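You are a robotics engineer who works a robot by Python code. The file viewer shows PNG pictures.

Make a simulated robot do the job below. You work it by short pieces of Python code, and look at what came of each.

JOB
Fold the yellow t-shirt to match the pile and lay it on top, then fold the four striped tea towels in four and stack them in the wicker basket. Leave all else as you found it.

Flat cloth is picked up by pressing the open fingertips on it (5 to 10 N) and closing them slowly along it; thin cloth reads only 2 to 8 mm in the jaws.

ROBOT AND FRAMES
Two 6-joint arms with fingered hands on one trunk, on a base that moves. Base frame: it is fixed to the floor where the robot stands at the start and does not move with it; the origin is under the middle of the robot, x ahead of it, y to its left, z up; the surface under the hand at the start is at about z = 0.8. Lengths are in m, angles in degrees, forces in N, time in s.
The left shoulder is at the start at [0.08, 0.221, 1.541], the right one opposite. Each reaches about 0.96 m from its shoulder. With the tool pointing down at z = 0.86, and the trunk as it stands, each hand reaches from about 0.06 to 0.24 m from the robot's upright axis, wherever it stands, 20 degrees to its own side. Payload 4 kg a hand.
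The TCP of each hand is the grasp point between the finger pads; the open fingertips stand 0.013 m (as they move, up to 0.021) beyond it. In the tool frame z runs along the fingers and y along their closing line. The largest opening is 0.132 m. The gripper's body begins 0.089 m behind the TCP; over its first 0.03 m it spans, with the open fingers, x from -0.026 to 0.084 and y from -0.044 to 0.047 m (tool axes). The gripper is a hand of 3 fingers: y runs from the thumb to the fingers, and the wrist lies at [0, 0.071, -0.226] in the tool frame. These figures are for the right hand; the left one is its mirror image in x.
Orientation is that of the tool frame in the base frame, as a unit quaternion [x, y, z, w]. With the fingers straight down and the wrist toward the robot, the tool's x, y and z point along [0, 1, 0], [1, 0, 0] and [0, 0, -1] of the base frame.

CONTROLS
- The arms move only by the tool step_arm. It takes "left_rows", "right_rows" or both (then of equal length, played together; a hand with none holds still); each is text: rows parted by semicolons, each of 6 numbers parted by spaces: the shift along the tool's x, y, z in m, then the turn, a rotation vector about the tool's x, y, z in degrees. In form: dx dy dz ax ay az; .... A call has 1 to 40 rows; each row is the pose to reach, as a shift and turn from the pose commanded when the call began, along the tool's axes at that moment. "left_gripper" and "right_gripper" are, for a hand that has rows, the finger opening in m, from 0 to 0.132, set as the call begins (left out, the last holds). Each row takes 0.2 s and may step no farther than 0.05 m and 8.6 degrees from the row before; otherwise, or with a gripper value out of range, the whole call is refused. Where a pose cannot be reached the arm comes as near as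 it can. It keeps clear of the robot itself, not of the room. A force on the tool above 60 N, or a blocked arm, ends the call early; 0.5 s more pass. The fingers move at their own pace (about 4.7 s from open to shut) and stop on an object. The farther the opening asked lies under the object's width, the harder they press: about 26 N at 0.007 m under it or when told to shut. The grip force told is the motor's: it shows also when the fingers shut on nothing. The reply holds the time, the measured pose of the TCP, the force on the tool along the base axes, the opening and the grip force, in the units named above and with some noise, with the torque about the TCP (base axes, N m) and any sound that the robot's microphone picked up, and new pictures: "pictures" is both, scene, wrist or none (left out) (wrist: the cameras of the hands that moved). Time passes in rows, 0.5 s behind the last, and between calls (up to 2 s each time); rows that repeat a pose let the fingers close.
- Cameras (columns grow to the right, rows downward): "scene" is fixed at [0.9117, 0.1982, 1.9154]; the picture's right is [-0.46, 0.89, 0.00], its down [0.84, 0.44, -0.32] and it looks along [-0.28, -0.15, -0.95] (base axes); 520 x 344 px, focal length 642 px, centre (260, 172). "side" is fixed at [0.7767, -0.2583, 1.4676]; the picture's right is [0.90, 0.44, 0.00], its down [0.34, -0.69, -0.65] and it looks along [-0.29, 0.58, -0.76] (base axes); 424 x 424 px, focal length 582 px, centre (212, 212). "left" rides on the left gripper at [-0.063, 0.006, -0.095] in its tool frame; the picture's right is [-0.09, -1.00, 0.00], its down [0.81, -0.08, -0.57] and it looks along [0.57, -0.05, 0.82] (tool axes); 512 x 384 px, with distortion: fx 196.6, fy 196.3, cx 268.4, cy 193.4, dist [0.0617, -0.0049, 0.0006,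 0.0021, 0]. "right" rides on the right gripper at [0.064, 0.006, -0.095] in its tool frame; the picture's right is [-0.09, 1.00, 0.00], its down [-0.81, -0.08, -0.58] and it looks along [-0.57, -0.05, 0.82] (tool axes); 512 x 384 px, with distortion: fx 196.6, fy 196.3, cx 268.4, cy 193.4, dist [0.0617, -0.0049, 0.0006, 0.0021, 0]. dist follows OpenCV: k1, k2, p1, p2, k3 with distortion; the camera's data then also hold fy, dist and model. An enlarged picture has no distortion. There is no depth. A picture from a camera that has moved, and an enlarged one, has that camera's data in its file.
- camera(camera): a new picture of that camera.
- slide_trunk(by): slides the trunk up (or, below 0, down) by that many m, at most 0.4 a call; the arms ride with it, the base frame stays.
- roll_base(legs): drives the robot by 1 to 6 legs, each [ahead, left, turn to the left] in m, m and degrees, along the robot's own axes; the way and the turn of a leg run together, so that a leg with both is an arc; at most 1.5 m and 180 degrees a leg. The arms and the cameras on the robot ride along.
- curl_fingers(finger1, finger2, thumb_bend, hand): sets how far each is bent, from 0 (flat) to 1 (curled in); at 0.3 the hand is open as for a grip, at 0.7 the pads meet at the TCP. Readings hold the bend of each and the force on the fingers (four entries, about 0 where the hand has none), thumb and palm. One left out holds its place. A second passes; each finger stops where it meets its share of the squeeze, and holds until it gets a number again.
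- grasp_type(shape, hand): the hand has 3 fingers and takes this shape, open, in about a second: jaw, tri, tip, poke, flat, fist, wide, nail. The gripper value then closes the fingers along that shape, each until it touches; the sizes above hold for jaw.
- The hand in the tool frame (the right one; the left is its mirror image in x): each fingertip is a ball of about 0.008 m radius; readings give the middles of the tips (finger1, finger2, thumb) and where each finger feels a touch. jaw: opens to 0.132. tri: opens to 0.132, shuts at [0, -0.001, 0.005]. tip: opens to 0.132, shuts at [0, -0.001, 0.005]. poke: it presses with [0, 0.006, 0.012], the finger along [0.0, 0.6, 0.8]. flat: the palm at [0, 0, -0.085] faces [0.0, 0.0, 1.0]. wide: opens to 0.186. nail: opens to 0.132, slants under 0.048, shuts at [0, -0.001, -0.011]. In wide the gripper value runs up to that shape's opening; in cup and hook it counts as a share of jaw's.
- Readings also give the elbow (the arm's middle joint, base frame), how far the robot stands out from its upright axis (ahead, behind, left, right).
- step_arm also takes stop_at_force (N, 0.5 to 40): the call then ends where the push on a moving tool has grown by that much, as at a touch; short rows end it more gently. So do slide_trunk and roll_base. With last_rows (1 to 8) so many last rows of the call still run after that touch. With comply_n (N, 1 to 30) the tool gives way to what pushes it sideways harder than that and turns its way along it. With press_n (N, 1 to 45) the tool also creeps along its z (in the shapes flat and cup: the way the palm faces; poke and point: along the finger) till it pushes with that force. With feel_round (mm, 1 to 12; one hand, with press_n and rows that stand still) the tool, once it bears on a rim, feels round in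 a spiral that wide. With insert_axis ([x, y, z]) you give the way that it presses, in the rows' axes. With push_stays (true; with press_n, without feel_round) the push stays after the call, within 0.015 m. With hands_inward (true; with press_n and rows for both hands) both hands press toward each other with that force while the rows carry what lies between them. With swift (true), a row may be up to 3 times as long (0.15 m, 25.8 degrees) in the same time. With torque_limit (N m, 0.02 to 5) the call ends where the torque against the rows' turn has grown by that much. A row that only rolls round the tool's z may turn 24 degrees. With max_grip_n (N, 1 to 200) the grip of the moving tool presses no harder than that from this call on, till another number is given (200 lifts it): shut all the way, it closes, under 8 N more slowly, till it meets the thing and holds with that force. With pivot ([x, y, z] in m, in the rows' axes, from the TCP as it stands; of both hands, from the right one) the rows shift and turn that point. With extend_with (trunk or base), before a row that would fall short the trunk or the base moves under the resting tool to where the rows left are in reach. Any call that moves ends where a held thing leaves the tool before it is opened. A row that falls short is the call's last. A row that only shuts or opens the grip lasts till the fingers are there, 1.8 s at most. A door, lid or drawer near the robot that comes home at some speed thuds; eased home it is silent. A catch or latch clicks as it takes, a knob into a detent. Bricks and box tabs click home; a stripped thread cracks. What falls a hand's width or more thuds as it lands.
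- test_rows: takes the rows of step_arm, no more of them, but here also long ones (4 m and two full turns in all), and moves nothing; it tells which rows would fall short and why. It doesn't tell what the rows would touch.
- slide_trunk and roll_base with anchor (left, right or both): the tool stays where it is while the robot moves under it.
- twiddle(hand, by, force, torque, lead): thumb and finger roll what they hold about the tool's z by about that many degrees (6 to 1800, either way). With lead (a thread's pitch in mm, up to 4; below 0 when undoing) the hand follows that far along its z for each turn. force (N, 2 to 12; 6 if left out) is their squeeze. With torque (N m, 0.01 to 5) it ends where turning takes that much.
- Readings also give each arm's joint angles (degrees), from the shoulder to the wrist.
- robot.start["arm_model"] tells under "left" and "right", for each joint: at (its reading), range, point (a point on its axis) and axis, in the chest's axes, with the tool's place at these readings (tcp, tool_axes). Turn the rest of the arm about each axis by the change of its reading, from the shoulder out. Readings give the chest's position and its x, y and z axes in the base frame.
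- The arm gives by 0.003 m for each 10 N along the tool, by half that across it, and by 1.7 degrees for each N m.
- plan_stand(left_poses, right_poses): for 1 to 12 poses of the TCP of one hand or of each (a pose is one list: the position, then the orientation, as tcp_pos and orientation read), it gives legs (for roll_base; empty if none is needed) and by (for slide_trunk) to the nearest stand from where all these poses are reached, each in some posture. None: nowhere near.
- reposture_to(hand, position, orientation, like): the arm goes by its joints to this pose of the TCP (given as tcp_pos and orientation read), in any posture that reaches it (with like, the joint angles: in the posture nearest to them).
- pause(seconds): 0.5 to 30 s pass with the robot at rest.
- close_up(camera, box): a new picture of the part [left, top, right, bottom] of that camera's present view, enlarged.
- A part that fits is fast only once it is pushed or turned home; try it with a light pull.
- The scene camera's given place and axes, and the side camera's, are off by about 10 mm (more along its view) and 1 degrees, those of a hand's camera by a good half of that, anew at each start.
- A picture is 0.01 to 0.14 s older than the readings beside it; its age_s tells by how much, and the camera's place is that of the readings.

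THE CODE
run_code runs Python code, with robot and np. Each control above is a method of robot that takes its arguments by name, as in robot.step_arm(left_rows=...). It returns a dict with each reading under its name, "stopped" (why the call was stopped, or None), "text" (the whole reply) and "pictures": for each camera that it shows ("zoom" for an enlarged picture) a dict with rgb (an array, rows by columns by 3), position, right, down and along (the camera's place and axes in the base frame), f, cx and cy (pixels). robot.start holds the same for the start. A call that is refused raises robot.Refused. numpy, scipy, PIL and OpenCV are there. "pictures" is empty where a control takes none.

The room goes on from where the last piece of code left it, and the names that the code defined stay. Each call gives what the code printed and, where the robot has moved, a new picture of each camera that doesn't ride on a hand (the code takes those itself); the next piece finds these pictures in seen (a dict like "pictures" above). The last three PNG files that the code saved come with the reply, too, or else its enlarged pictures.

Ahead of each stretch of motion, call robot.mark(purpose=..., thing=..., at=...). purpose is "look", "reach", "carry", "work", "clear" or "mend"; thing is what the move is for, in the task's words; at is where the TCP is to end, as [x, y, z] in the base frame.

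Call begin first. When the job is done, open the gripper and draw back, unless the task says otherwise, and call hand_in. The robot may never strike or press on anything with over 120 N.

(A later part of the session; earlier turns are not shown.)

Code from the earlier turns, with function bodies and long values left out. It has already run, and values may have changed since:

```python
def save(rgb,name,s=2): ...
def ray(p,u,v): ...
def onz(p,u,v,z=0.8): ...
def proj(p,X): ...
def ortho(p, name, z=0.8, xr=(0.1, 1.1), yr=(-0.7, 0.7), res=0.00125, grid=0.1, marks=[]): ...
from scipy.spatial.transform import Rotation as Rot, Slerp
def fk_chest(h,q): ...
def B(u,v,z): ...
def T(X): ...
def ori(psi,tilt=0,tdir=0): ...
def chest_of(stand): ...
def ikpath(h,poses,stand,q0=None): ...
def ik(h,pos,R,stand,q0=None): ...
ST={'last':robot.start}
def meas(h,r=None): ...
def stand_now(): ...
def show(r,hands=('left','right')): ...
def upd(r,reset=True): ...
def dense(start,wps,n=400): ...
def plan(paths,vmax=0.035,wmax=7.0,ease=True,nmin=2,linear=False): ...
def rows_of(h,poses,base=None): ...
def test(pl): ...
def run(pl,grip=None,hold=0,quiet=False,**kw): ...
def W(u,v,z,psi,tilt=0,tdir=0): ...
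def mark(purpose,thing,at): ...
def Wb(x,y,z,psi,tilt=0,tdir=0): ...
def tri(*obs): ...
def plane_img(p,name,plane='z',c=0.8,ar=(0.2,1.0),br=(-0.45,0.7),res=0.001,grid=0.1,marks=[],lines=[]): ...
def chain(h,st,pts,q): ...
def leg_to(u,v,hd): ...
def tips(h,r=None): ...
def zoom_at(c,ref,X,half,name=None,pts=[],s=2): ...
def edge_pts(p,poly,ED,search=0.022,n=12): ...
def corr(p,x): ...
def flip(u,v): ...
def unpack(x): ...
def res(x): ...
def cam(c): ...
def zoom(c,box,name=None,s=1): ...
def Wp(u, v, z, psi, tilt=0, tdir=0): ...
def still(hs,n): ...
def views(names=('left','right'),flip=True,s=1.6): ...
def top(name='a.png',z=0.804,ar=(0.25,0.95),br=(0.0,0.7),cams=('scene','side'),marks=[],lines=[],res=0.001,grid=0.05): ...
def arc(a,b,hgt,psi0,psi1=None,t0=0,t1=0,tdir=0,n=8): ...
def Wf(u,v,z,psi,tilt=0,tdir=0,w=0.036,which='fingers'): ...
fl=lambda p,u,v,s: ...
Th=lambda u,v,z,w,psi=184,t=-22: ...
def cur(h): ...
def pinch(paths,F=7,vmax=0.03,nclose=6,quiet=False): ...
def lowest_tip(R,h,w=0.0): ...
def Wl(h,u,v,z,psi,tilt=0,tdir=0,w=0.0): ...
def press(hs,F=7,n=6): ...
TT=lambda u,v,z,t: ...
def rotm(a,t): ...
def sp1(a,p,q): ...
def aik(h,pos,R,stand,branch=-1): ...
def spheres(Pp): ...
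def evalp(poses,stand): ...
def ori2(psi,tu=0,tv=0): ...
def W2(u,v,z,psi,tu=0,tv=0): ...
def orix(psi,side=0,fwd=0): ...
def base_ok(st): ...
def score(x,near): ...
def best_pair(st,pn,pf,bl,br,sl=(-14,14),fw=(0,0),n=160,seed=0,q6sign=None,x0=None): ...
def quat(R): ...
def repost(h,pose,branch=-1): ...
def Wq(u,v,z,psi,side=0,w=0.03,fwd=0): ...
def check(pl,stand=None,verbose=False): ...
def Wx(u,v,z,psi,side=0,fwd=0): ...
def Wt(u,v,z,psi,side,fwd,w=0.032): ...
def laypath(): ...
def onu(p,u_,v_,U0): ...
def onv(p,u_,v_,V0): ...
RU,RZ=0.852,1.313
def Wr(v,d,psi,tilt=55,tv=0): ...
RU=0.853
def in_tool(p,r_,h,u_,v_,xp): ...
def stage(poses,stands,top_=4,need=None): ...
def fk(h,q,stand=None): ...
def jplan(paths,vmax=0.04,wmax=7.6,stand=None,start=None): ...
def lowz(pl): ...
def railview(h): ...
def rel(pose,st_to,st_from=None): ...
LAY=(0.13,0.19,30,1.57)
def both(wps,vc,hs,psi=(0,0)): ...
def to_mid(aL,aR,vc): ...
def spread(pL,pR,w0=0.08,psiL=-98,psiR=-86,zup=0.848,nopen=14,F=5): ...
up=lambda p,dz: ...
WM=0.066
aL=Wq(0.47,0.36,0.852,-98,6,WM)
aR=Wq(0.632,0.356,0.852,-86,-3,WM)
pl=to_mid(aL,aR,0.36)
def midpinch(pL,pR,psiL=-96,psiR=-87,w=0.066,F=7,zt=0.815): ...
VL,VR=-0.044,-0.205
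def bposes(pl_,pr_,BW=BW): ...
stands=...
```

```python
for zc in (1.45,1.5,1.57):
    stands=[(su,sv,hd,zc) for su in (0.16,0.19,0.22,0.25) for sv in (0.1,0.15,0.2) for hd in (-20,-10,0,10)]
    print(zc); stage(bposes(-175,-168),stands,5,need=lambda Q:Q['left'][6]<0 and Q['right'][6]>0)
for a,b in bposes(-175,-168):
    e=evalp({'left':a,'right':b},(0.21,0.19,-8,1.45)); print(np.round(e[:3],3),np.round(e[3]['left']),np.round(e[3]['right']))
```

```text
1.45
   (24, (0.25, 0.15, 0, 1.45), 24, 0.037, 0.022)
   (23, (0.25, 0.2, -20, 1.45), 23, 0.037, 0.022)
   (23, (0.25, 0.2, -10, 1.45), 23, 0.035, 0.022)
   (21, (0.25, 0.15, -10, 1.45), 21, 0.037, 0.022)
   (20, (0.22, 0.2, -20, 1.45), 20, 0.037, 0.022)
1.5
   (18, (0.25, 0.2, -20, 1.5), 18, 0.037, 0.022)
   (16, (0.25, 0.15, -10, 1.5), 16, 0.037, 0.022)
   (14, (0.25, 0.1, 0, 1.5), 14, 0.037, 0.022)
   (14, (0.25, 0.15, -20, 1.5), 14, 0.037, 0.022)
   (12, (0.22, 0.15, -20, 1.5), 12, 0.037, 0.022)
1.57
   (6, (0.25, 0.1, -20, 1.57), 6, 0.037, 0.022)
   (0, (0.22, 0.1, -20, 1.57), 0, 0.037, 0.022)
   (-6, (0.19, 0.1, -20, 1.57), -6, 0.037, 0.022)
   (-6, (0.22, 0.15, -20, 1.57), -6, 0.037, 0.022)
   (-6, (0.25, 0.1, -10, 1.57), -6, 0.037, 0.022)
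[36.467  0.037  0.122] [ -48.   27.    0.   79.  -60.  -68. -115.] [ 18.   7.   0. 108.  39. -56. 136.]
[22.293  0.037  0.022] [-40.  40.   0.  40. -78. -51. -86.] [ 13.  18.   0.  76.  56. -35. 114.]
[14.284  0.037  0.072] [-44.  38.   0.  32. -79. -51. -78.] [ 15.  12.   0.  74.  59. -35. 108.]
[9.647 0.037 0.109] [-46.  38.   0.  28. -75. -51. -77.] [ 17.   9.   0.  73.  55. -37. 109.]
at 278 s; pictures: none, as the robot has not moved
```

```python
BST=(0.23,0.14,-14,1.45)
for a,b in bposes(-175,-168):
    e=evalp({'left':a,'right':b},BST); print(np.round(e[:3],3),np.round(e[3]['left']),np.round(e[3]['right']))
cl,cr=cur('left'),cur('right')
pl=plan({'left':[up(cl,0.14)],'right':[up(cr,0.14)]},vmax=0.022); check(pl)
mark('work','orange tea towel',pl['left'][-1][0])
r=run(pl)
views()
```

```text
[29.4    0.037  0.122] [ -42.   15.    0.   96.  -58.  -71. -120.] [  5.   4.   0. 111.  32. -53. 143.]
[49.425  0.037  0.022] [ -33.   23.    0.   68.  -70.  -53. -100.] [  1.  15.   0.  79.  48. -31. 123.]
[44.953  0.037  0.072] [-37.  20.   0.  63. -70. -54. -93.] [  3.  10.   0.  77.  52. -30. 116.]
[42.508  0.037  0.109] [-39.  18.   0.  61. -66. -55. -92.] [  4.   7.   0.  76.  49. -32. 118.]
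rows 9 joint margin 18, arm gap 0.007, wall gap 0.179, largest joint step 6
t=279.8 stopped=None stand=[ 0.122  0.196 30.8    1.57 ]
 left uvz=[0.469 0.355 0.953] psi=-96 zax=[ 0.1  -0.05 -0.99] F=[ 3.  -0.4 -1. ] w=0.0006 g=25.8 q=[-50   0   0  94 -38 -97 -78] ff=[0.1, 0.0, 0.0, 0.1, 0.0, 0.1]
 right uvz=[0.629 0.354 0.951] psi=-87 zax=[-0.05 -0.03 -1.  ] F=[-1.9  0.4 -0.8] w=0.0027 g=26.1 q=[ -5   6   0  87  34 -74 120] ff=[0.0, 0.0, 0.0, 0.0, 0.0, 0.0]
at 282 s; pictures: scene, side, left.png, right.png
```

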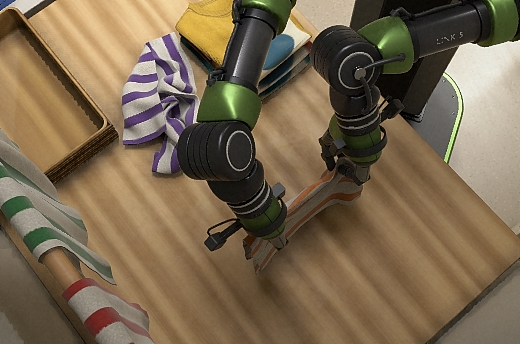

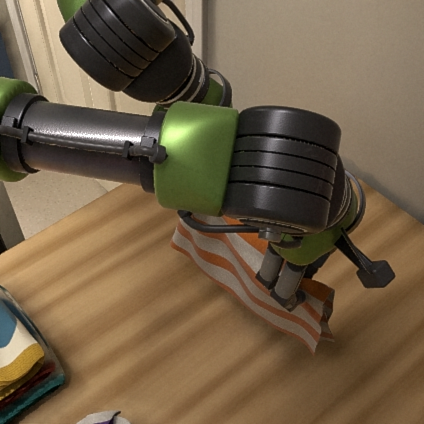

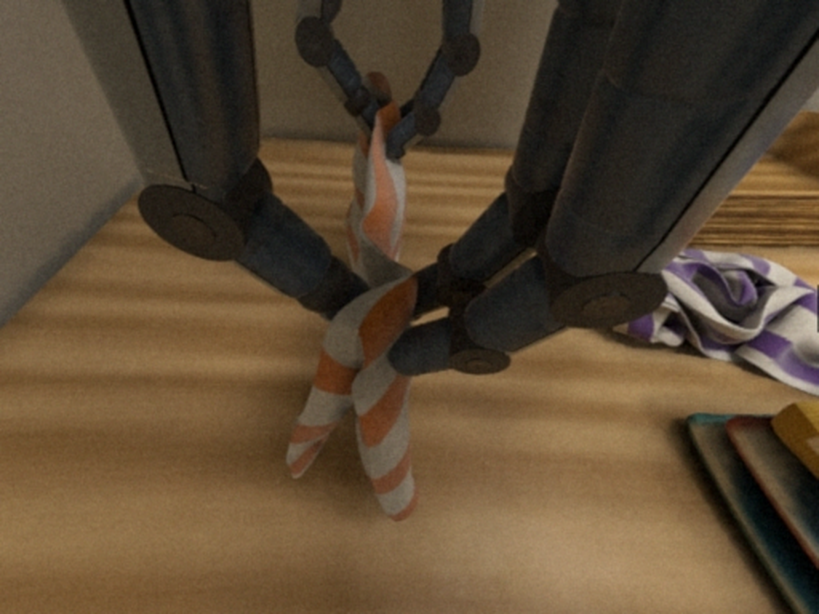

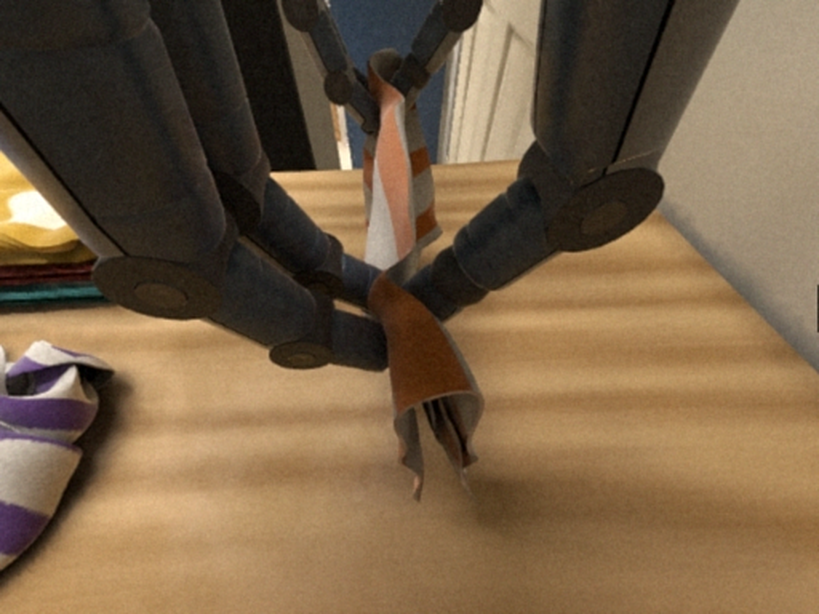

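```python
def carry_plan(sp,u=0.70,z=1.12,t=22,vmid=-0.1245):
    stc=(BST[0],BST[1],BST[2],stand_now()[3])
    gL=rel(W(u,vmid+sp/2,z,-175,t),stc); gR=rel(W(u,vmid-sp/2,z,-168,t),stc)
    cl,cr=cur('left'),cur('right')
    mid=lambda a,b:((a[0]+b[0])/2,Slerp([0,1],Rot.from_matrix([a[1],b[1]]))(0.5).as_matrix())
    mL,mR=mid(cl,gL),mid(cr,gR); c=(mL[0]+mR[0])/2; d=mL[0]-c; d*=sp/2/np.linalg.norm(d)
    return plan({'left':[(c+d,mL[1]),gL],'right':[(c-d,mR[1]),gR]},vmax=0.032)
pl=carry_plan(0.161); check(pl); print(lowz(pl), T(pl['left'][-1][0]),T(pl['right'][-1][0]))
print(leg_to(*BST[:3]))
```

```text
rows 9 joint margin 18, arm gap 0.010, wall gap 0.179, largest joint step 6
{'left': (np.float64(0.962), np.float64(0.585)), 'right': (np.float64(0.96), np.float64(0.699))} [0.585 0.396 1.12 ] [0.699 0.282 1.12 ]
[0.10121666271150613, -0.0728218042512382, -44.8]
at 282 s; pictures: none, as the robot has not moved
```

```python
mark('carry','orange tea towel',B(0.808,VL,0.826))
r=run(pl,quiet=True)
r=upd(robot.roll_base(legs=[leg_to(*BST[:3])])); show(r)
r=upd(robot.slide_trunk(by=BST[3]-stand_now()[3])); show(r)
views()
```

```text
t=287.3 stopped=None stand=[  0.233   0.14  -13.1     1.57 ]
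 left uvz=[ 0.705 -0.039  1.121] psi=-174 zax=[ 0.37  0.   -0.93] F=[-0.3 -4.5 -0.3] w=0.0003 g=26.2 q=[ -50    9    0  103  -55  -82 -119] ff=[0.1, 0.0, 0.0, 0.1, 0.0, 0.0]
 right uvz=[ 0.708 -0.198  1.122] psi=-166 zax=[ 0.38  0.01 -0.93] F=[ 0.6  3.5 -1.6] w=0.0027 g=26.1 q=[  9  -6   0 122  31 -61 143] ff=[0.0, 0.1, 0.0, 0.1, 0.1, 0.0]
t=289.9 stopped=None stand=[  0.233   0.14  -13.      1.45 ]
 left uvz=[ 0.705 -0.04   1.001] psi=-174 zax=[ 0.37  0.01 -0.93] F=[-0.9 -2.9  0.1] w=0.0003 g=26.5 q=[ -50    9    0  103  -55  -82 -119] ff=[0.1, 0.0, 0.1, 0.0, 0.0, 0.1]
 right uvz=[ 0.708 -0.198  1.002] psi=-167 zax=[ 0.38  0.01 -0.93] F=[ 0.8  3.3 -1.7] w=0.0027 g=25.8 q=[  9  -6   0 122  31 -61 143] ff=[0.0, 0.1, 0.1, 0.1, 0.0, 0.0]
at 290 s; pictures: scene, side, left.png, right.png
```

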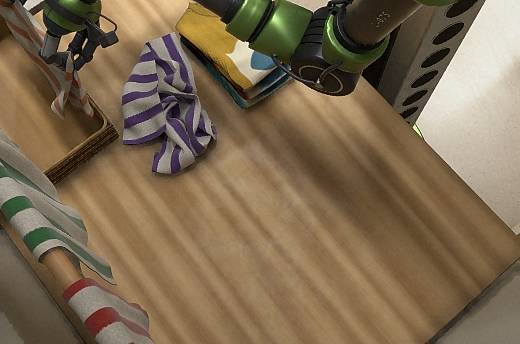

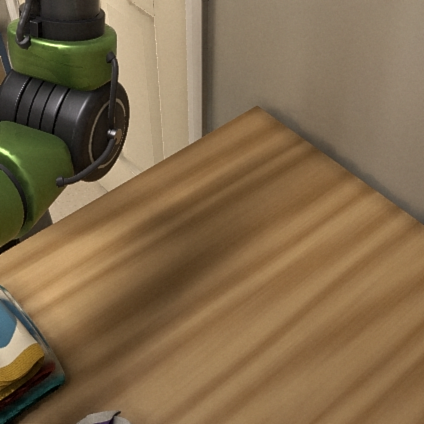

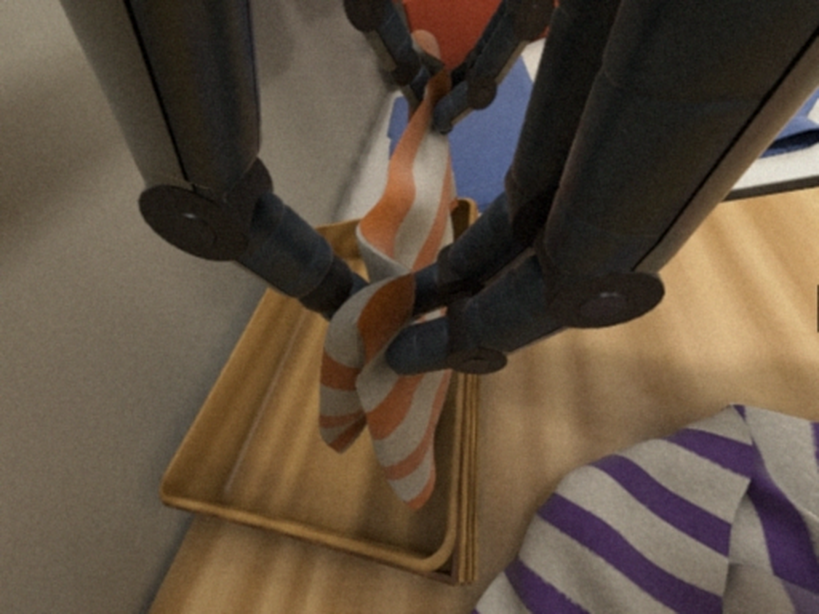

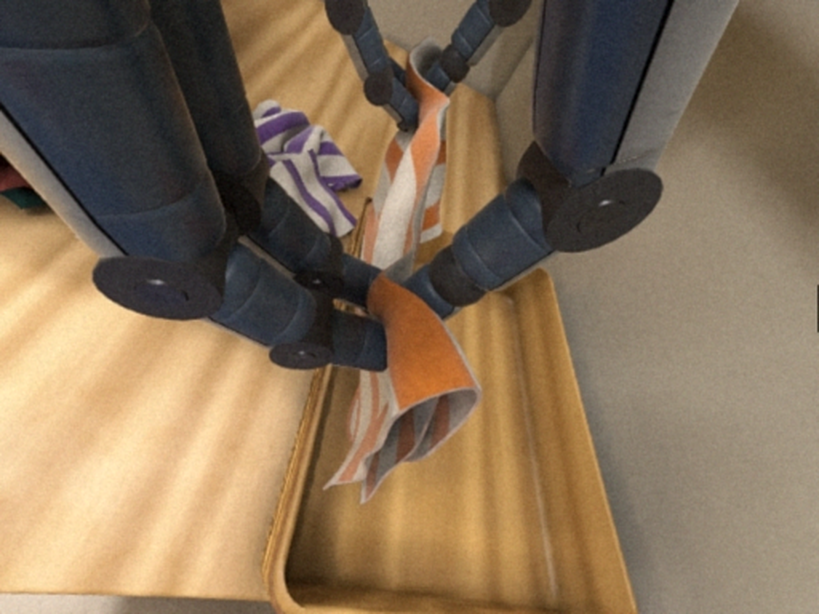

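```python
top('a.png',z=0.863,ar=(0.62,1.0),br=(-0.36,0.1),res=0.0011,cams=('scene','left','right'))
zoom('scene',(0,0,160,200),'z1.png',1.6)
```

```text
at 290 s; pictures: a.png, z1.png
```

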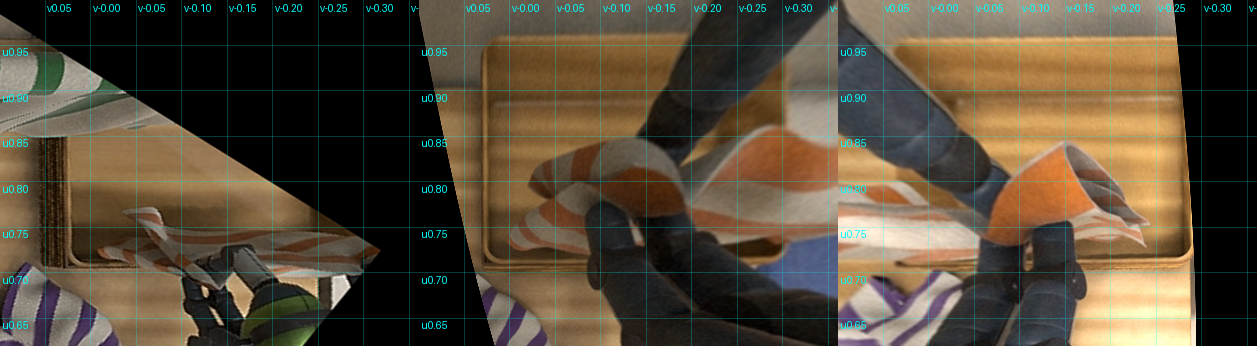

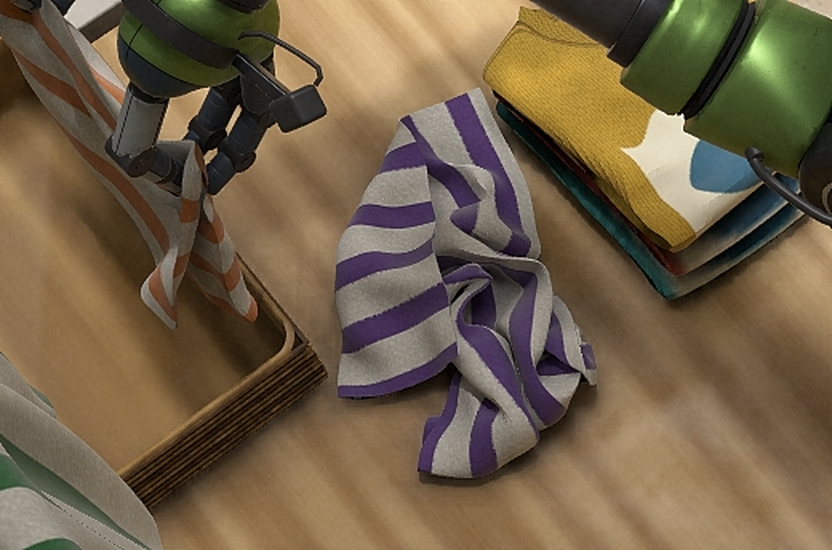

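```python
VL,VR=-0.05,-0.208
def bpath(wps,VL=None,VR=None,pl_=-176,pr_=-170):
    VL=globals()['VL'] if VL is None else VL; VR=globals()['VR'] if VR is None else VR
    return {'left':[W(u,VL,z,pl_,t) for u,z,t in wps],'right':[W(u,VR,z,pr_,t) for u,z,t in wps]}
wps=[(0.80,0.995,27),(0.885,0.96,31),(0.888,0.925,31),(0.853,0.873,29),(0.81,0.832,24)]
pl=plan(bpath(wps),vmax=0.024); check(pl); print(lowz(pl))
r=run(pl)
views()
```

```text
rows 17 joint margin 27, arm gap 0.033, wall gap 0.036, largest joint step 6
{'left': (np.float64(0.832), np.float64(0.887)), 'right': (np.float64(0.832), np.float64(0.887))}
t=294.2 stopped=None stand=[  0.233   0.14  -13.      1.451]
 left uvz=[ 0.81  -0.051  0.832] psi=-176 zax=[ 0.41 -0.   -0.91] F=[-0.6 -1.2  0. ] w=0.0003 g=25.7 q=[-40  19   0  61 -66 -55 -94] ff=[0.0, 0.0, 0.1, 0.1, 0.0, 0.0]
 right uvz=[ 0.81  -0.208  0.831] psi=-169 zax=[ 0.41 -0.   -0.91] F=[ 0.2  2.  -0.9] w=0.0025 g=25.5 q=[  4   6   0  78  46 -31 122] ff=[0.0, 0.1, 0.0, 0.0, 0.0, 0.0]
at 296 s; pictures: scene, side, left.png, right.png
```

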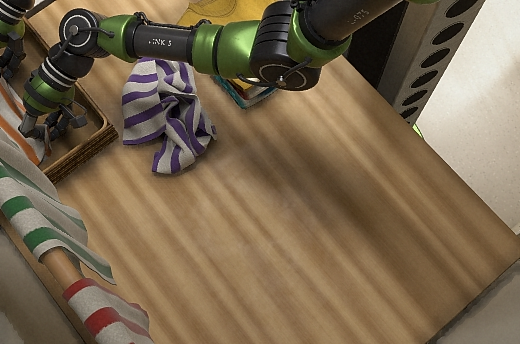

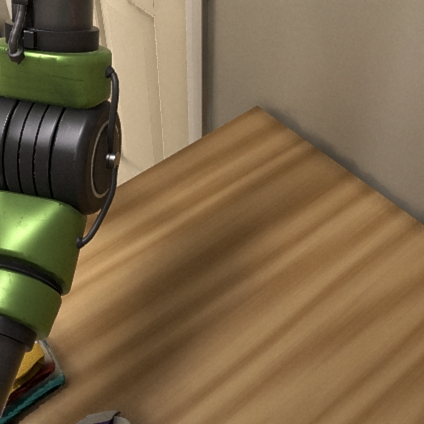

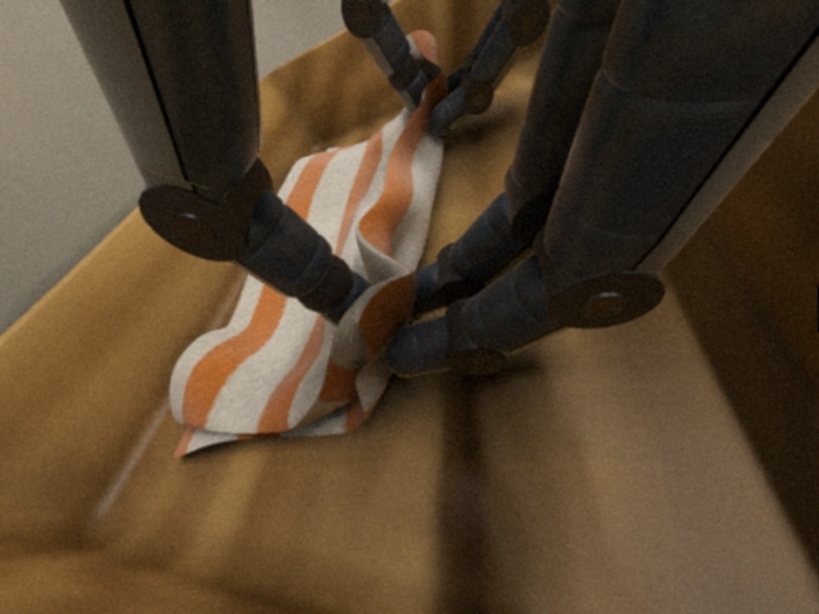

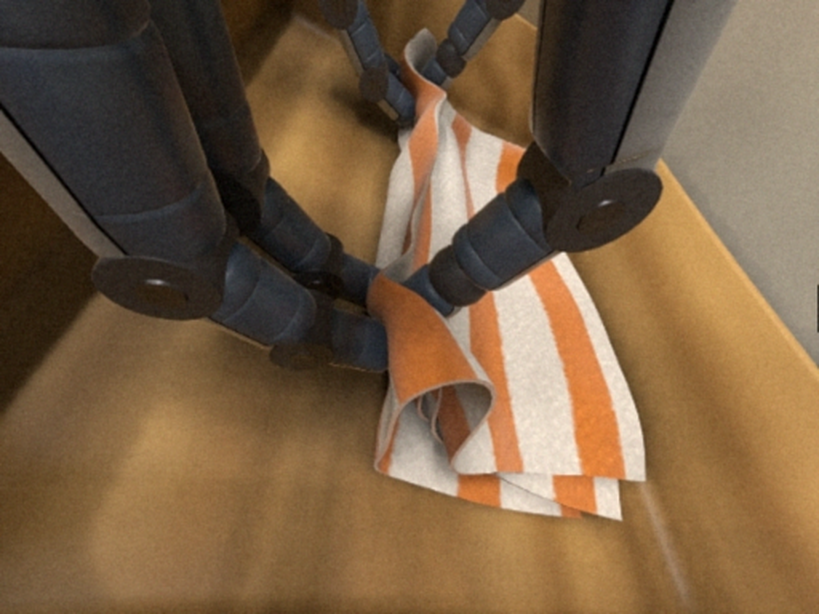

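```python
mark('clear','orange tea towel',B(0.80,VL,0.836))
pl=plan(bpath([(0.802,0.835,17)]),nmin=5,ease=False); check(pl)
r=run(pl,grip={'left':0.032,'right':0.032})
views()
```

```text
rows 5 joint margin 38, arm gap 0.033, wall gap 0.107, largest joint step 3
t=297.2 stopped=None stand=[  0.233   0.14  -13.      1.451]
 left uvz=[ 0.802 -0.049  0.835] psi=-176 zax=[ 0.29  0.   -0.96] F=[-0.2  0.6 -0.2] w=0.0339 g=0.1 q=[ -38   19    0   64  -55  -57 -104] ff=[0.1, 0.1, 0.1, 0.0, 0.0, 0.0]
 right uvz=[ 0.801 -0.208  0.834] psi=-170 zax=[ 0.29 -0.   -0.96] F=[ 0.3 -0.2 -0.8] w=0.0330 g=0.1 q=[  4   8   0  80  34 -38 135] ff=[0.0, 0.0, 0.0, 0.0, 0.0, 0.1]
at 297 s; pictures: scene, side, left.png, right.png
```

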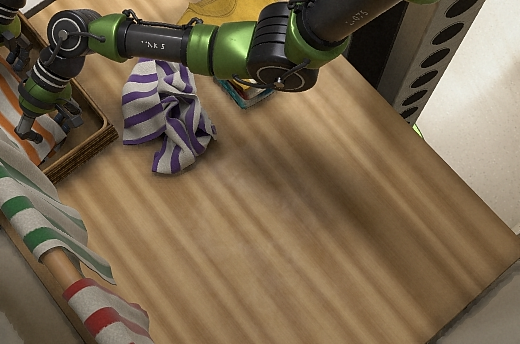

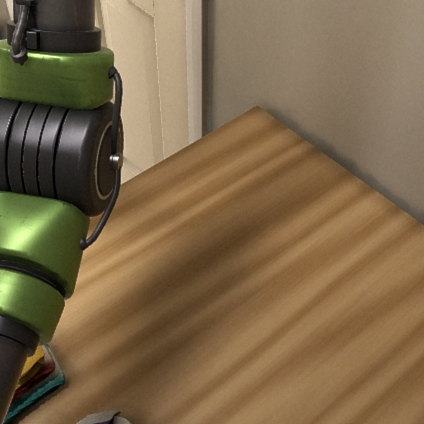

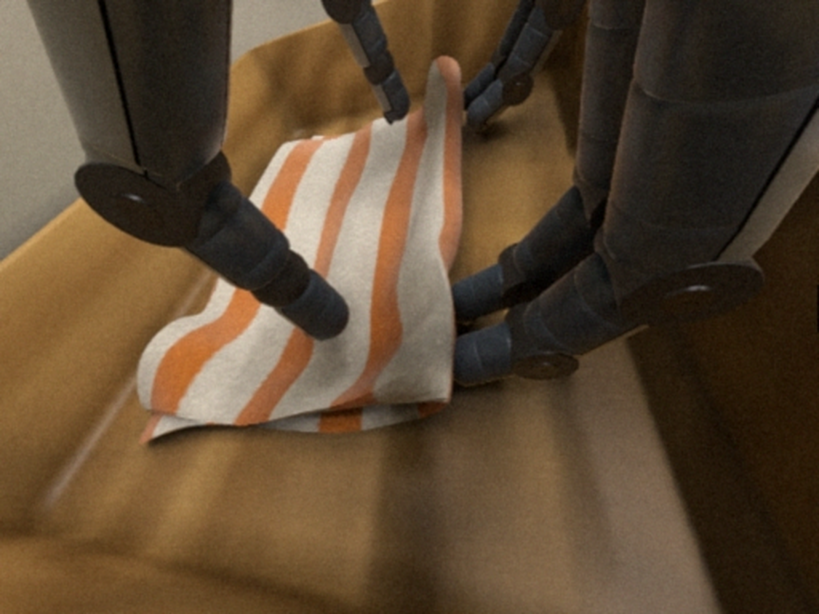

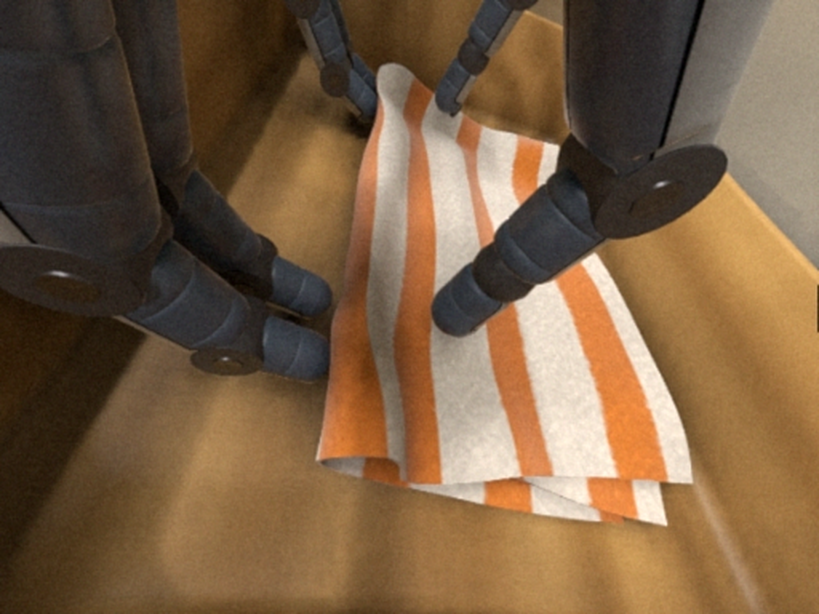

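```python
mark('clear','orange tea towel',B(0.74,VL,0.96))
pl=plan(bpath([(0.795,0.842,13),(0.783,0.87,11),(0.74,0.96,20)]),vmax=0.03); check(pl)
r=run(pl,grip={'left':0.034,'right':0.034})
top('a.png',z=0.82,ar=(0.66,1.0),br=(-0.33,0.08),res=0.001,cams=('scene','left','right'))
views()
```

```text
rows 7 joint margin 28, arm gap 0.033, wall gap 0.111, largest joint step 7
t=299.7 stopped=None stand=[  0.233   0.14  -13.      1.451]
 left uvz=[ 0.74 -0.05  0.96] psi=-176 zax=[ 0.34  0.   -0.94] F=[ 0.1  0.5 -0.3] w=0.0356 g=0.0 q=[ -46   12    0   94  -52  -75 -117] ff=[0.0, 0.0, 0.0, 0.0, 0.0, 0.1]
 right uvz=[ 0.74  -0.208  0.96 ] psi=-169 zax=[ 0.34  0.   -0.94] F=[ 0.4 -0.5 -1.3] w=0.0339 g=0.1 q=[  7  -2   0 111  29 -56 144] ff=[0.0, 0.0, 0.1, 0.0, 0.1, 0.0]
at 300 s; pictures: scene, side, a.png, left.png, right.png
```

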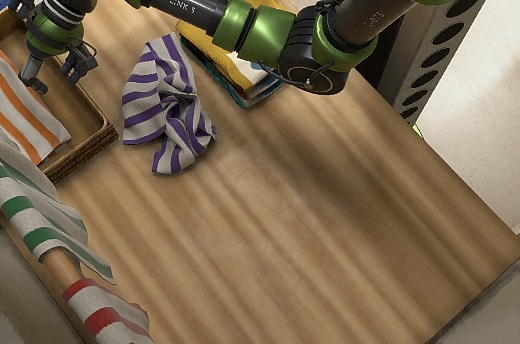

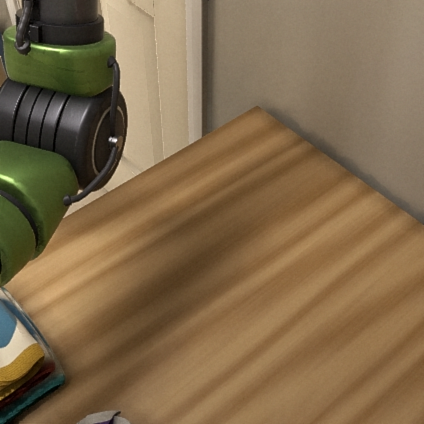

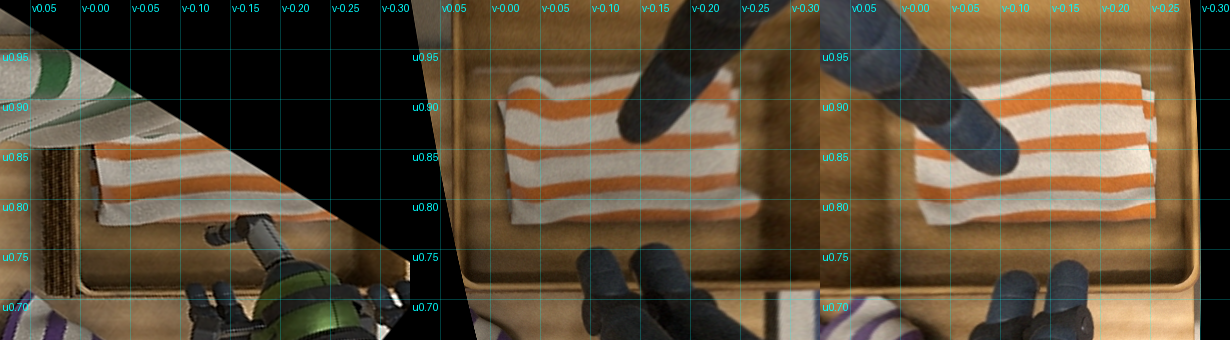

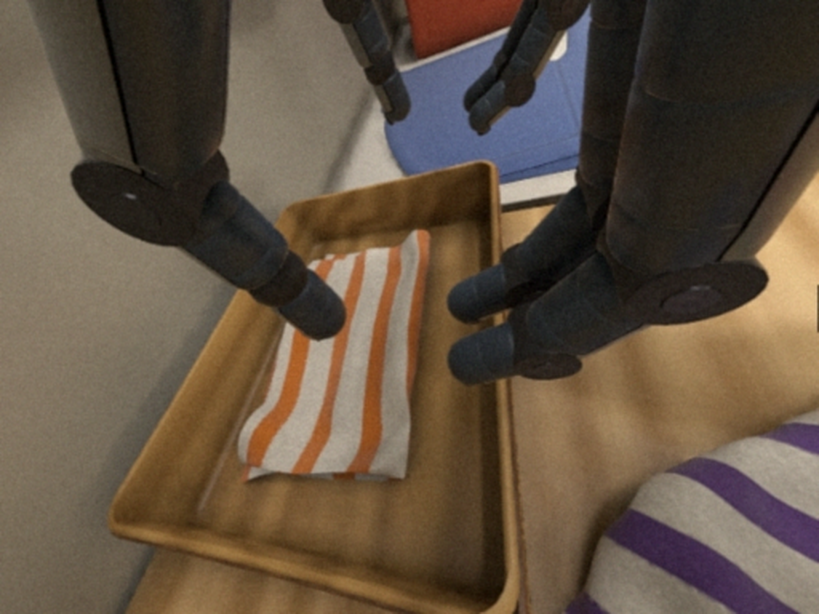

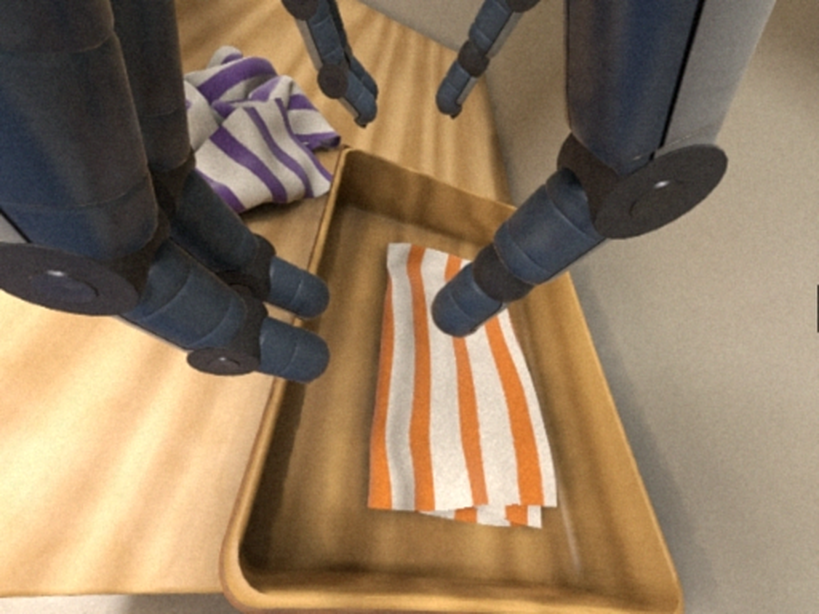

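```python
mark('reach','green tea towel',Wr(0.295,0.0,0,65)[0])
r=upd(robot.slide_trunk(by=1.57-stand_now()[3]))
r=upd(robot.roll_base(legs=[leg_to(-0.08,0.19,0)])); show(r)
VC=0.19
pl=jplan({'left':[Wr(VC+0.105,0.075,0,65)],'right':[Wr(VC-0.105,0.075,0,65)]}); check(pl); print(lowz(pl))
```

```text
t=304.8 stopped=None stand=[-0.075  0.186  0.8    1.569]
 left uvz=[0.467 0.123 1.079] psi=-162 zax=[ 0.33  0.08 -0.94] F=[-0.4  1.2  0.3] w=0.0356 g=0.1 q=[ -45   12    0   94  -52  -75 -117] ff=[0.0, 0.0, 0.0, 0.0, 0.0, 0.0]
 right uvz=[ 0.504 -0.031  1.08 ] psi=-156 zax=[ 0.33  0.08 -0.94] F=[ 0.2 -0.8 -1.4] w=0.0339 g=0.2 q=[  7  -2   0 111  29 -56 144] ff=[0.0, 0.1, 0.1, 0.0, 0.0, 0.0]
rows 24 joint margin 16, arm gap 0.024, wall gap 0.165, largest joint step 6
{'left': (np.float64(1.08), np.float64(0.781)), 'right': (np.float64(1.08), np.float64(0.781))}
at 305 s; pictures: scene, side
```

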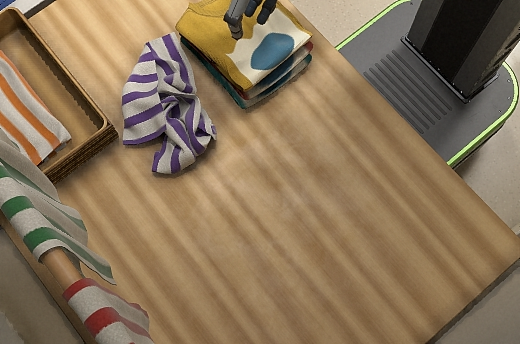

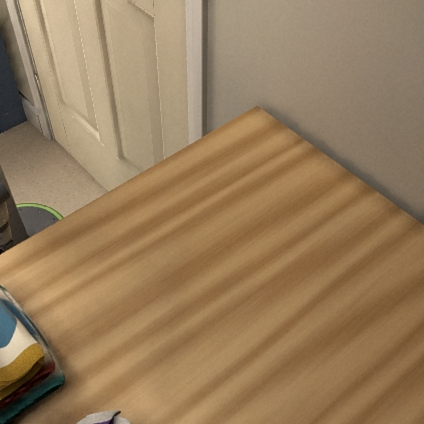

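```python
r=run(pl,grip={'left':0.046,'right':0.046})
railview('left'); railview('right')
```

```text
t=310.6 stopped=None stand=[-0.075  0.186  0.8    1.569]
 left uvz=[0.78  0.296 1.347] psi=-0 zax=[ 0.91 -0.   -0.42] F=[-1.3  2.3  0.9] w=0.0469 g=0.1 q=[ -11   48    0   77   -4 -100    9] ff=[0.0, 0.0, 0.0, 0.0, 0.0, 0.0]
 right uvz=[0.78  0.087 1.347] psi=0 zax=[ 0.91  0.   -0.42] F=[ 1.1 -1.8 -1.9] w=0.0454 g=0.2 q=[ -11   47    0   78   -5 -100   10] ff=[0.0, 0.0, 0.1, 0.0, 0.0, 0.1]
at 311 s; pictures: scene, side, left.png, right.png
```

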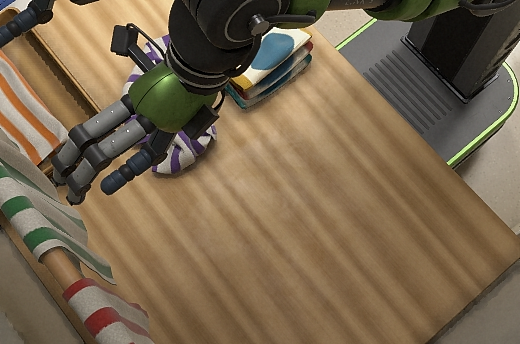

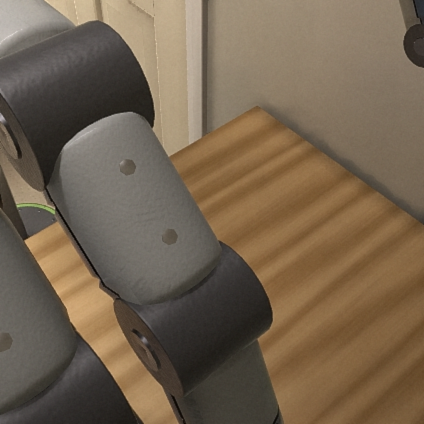

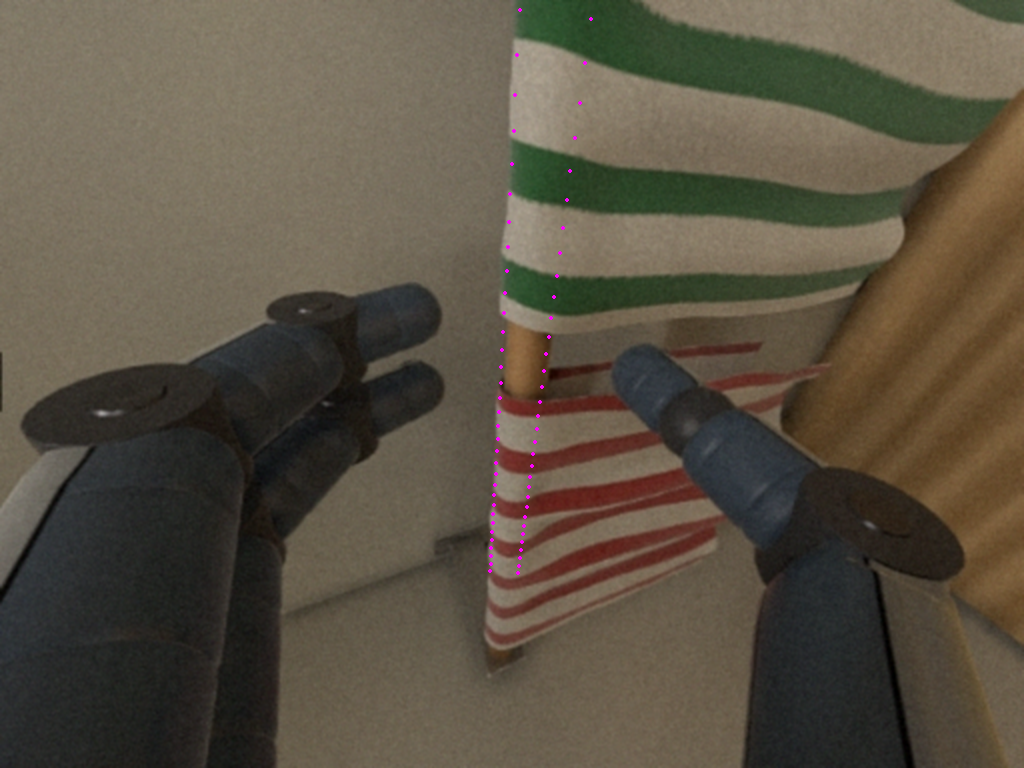

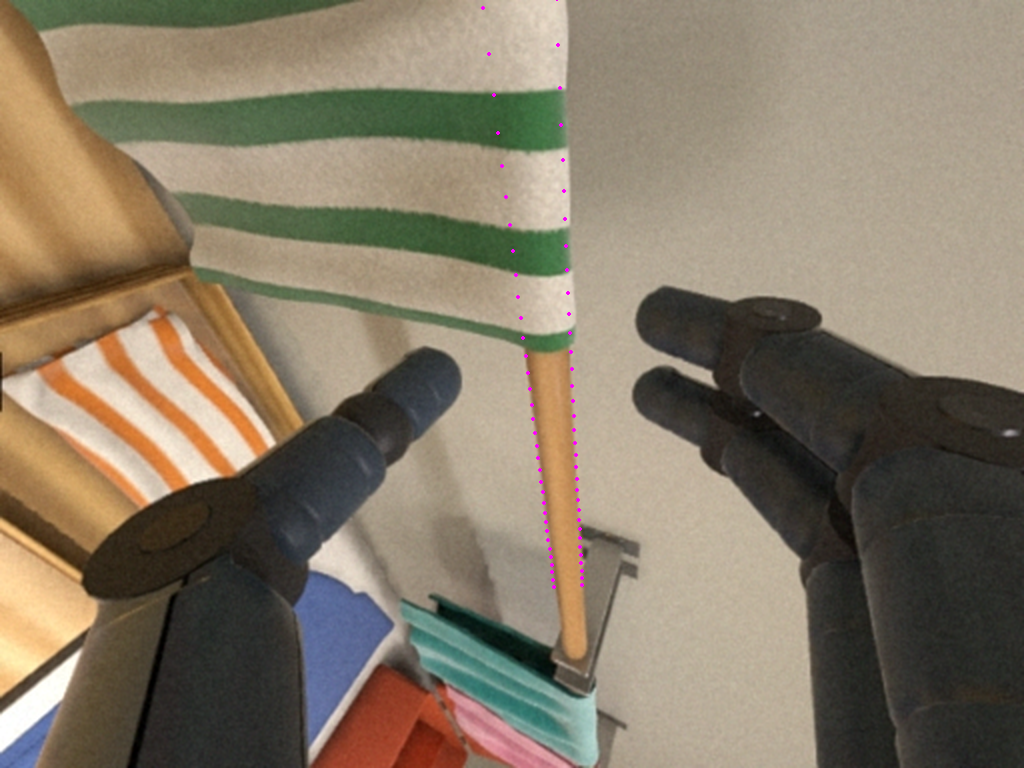

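```python
def onrail(p,x,y):
    o,d=ray(p,x,y); o=T(o); d=T(d)
    t=((RU-o[0])*d[0]+(RZ-o[2])*d[2])/(d[0]**2+d[2]**2); t-=0.012/np.hypot(d[0],d[2])
    return np.round(o+t*d,4)
print('green left',onrail(ST['left_pic'],528/2,329/2),'red right',onrail(ST['left_pic'],522/2,398/2),'red left',onrail(ST['left_pic'],500/2,648/2))
print('green right',onrail(ST['right_pic'],548/2,350/2))
```

```text
green left [0.842 0.317 1.318] red right [0.842 0.356 1.317] red left [0.841 0.638 1.316]
green right [0.842 0.056 1.318]
at 311 s; pictures: none, as the robot has not moved
```

```python
def pluck(vl,vr,psiL=0,psiR=0):
    r=run(plan({'left':[Wr(vl,0.0,psiL,65)],'right':[Wr(vr,0.0,psiR,65)]},vmax=0.02),quiet=True)
    r=run(still(('left','right'),6),grip={'left':0.0,'right':0.0},max_grip_n=9)
    r=run(plan({'left':[Wr(vl,0.026,psiL,65)],'right':[Wr(vr,0.026,psiR,65)]},nmin=14,ease=False),max_grip_n=12)
    return r
r=pluck(0.287,0.087)
views()
```

```text
t=316.4 stopped=None stand=[-0.075  0.186  0.8    1.569]
 left uvz=[0.847 0.287 1.317] psi=0 zax=[ 0.91  0.   -0.42] F=[-1.7  4.2  2.1] w=0.0202 g=8.9 q=[-11  58   0  50  -4 -84  10] ff=[0.0, 0.1, 0.0, 0.1, 1.0, 0.0]
 right uvz=[0.848 0.086 1.316] psi=0 zax=[ 0.91  0.   -0.42] F=[-1.4 -2.1  0.1] w=0.0176 g=8.9 q=[-10  57   0  52  -4 -84  10] ff=[0.6, 0.4, 0.0, 0.1, 0.0, 0.0]
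t=320.2 stopped=None stand=[-0.075  0.186  0.8    1.569]
 left uvz=[0.826 0.288 1.325] psi=-0 zax=[ 0.91 -0.   -0.42] F=[-0.4  2.7  0.2] w=0.0057 g=12.5 q=[-11  54   0  61  -4 -90   9] ff=[0.0, 0.0, 0.0, 0.1, 0.0, 0.1]
 right uvz=[0.827 0.086 1.325] psi=-0 zax=[ 0.9  -0.01 -0.43] F=[ 1.6 -1.7 -2.4] w=0.0078 g=12.0 q=[-10  54   0  61  -5 -91  10] ff=[0.1, 0.1, 0.0, 0.0, 0.0, 0.0]
at 321 s; pictures: scene, side, left.png, right.png
```

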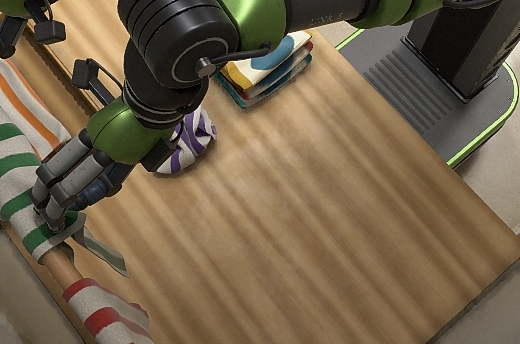

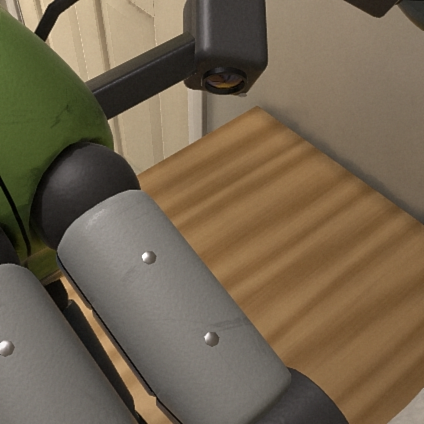

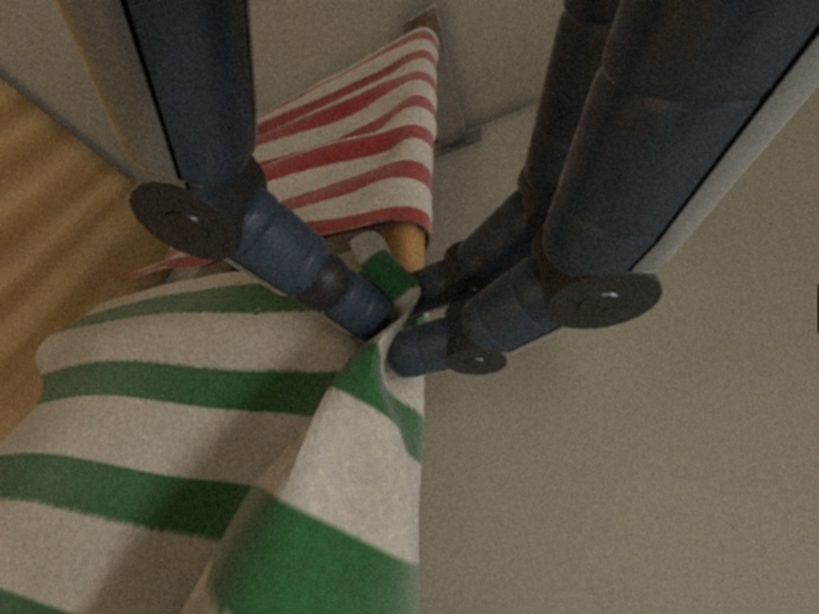

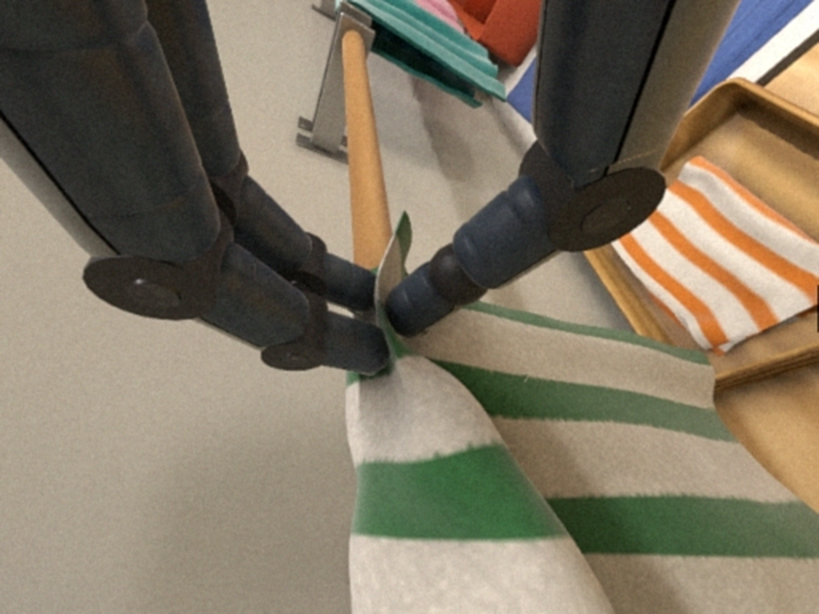

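```python
def pulloff(vc,h0,hs,VC=0.36):
    wp=[(0.78,1.36,72,h0),(0.68,1.39,84,(h0+hs)/2),(0.585,1.35,86,hs)]
    pa={'left':[W(u,vc+h,z,0,t) for u,z,t,h in wp],'right':[W(u,vc-h,z,0,t) for u,z,t,h in wp]}
    pa['left'].append(rel(W(0.70,VC+hs,1.15,0,62),LAY)); pa['right'].append(rel(W(0.70,VC-hs,1.15,0,62),LAY))
    return plan(pa,vmax=0.03)
pl=pulloff(0.187,0.10,0.106); check(pl); print([np.round(T(pl[h][-1][0]),3) for h in pl])
```

```text
rows 20 joint margin 12, arm gap 0.016, wall gap 0.128, largest joint step 10
[array([0.557, 0.148, 1.149]), array([ 0.454, -0.037,  1.149])]
at 321 s; pictures: none, as the robot has not moved
```

```python
mark('carry','green tea towel',B(0.46,0.468,0.828))
r=run(pl,max_grip_n=200)
views()
```

```text
t=325.8 stopped=None stand=[-0.075  0.186  0.8    1.569]
 left uvz=[0.557 0.148 1.15 ] psi=-29 zax=[ 0.77 -0.43 -0.47] F=[-0.3  2.7  0.7] w=0.0050 g=26.2 q=[-24  12   0 102   2 -93  -5] ff=[0.1, 0.0, 0.0, 0.0, 0.0, 0.0]
 right uvz=[ 0.455 -0.037  1.149] psi=-30 zax=[ 0.77 -0.43 -0.47] F=[ 1.4 -0.9 -2. ] w=0.0062 g=25.9 q=[ -14   -7    0  125  -15 -101   39] ff=[0.0, 0.1, 0.1, 0.1, 0.0, 0.0]
at 327 s; pictures: scene, side, left.png, right.png
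```

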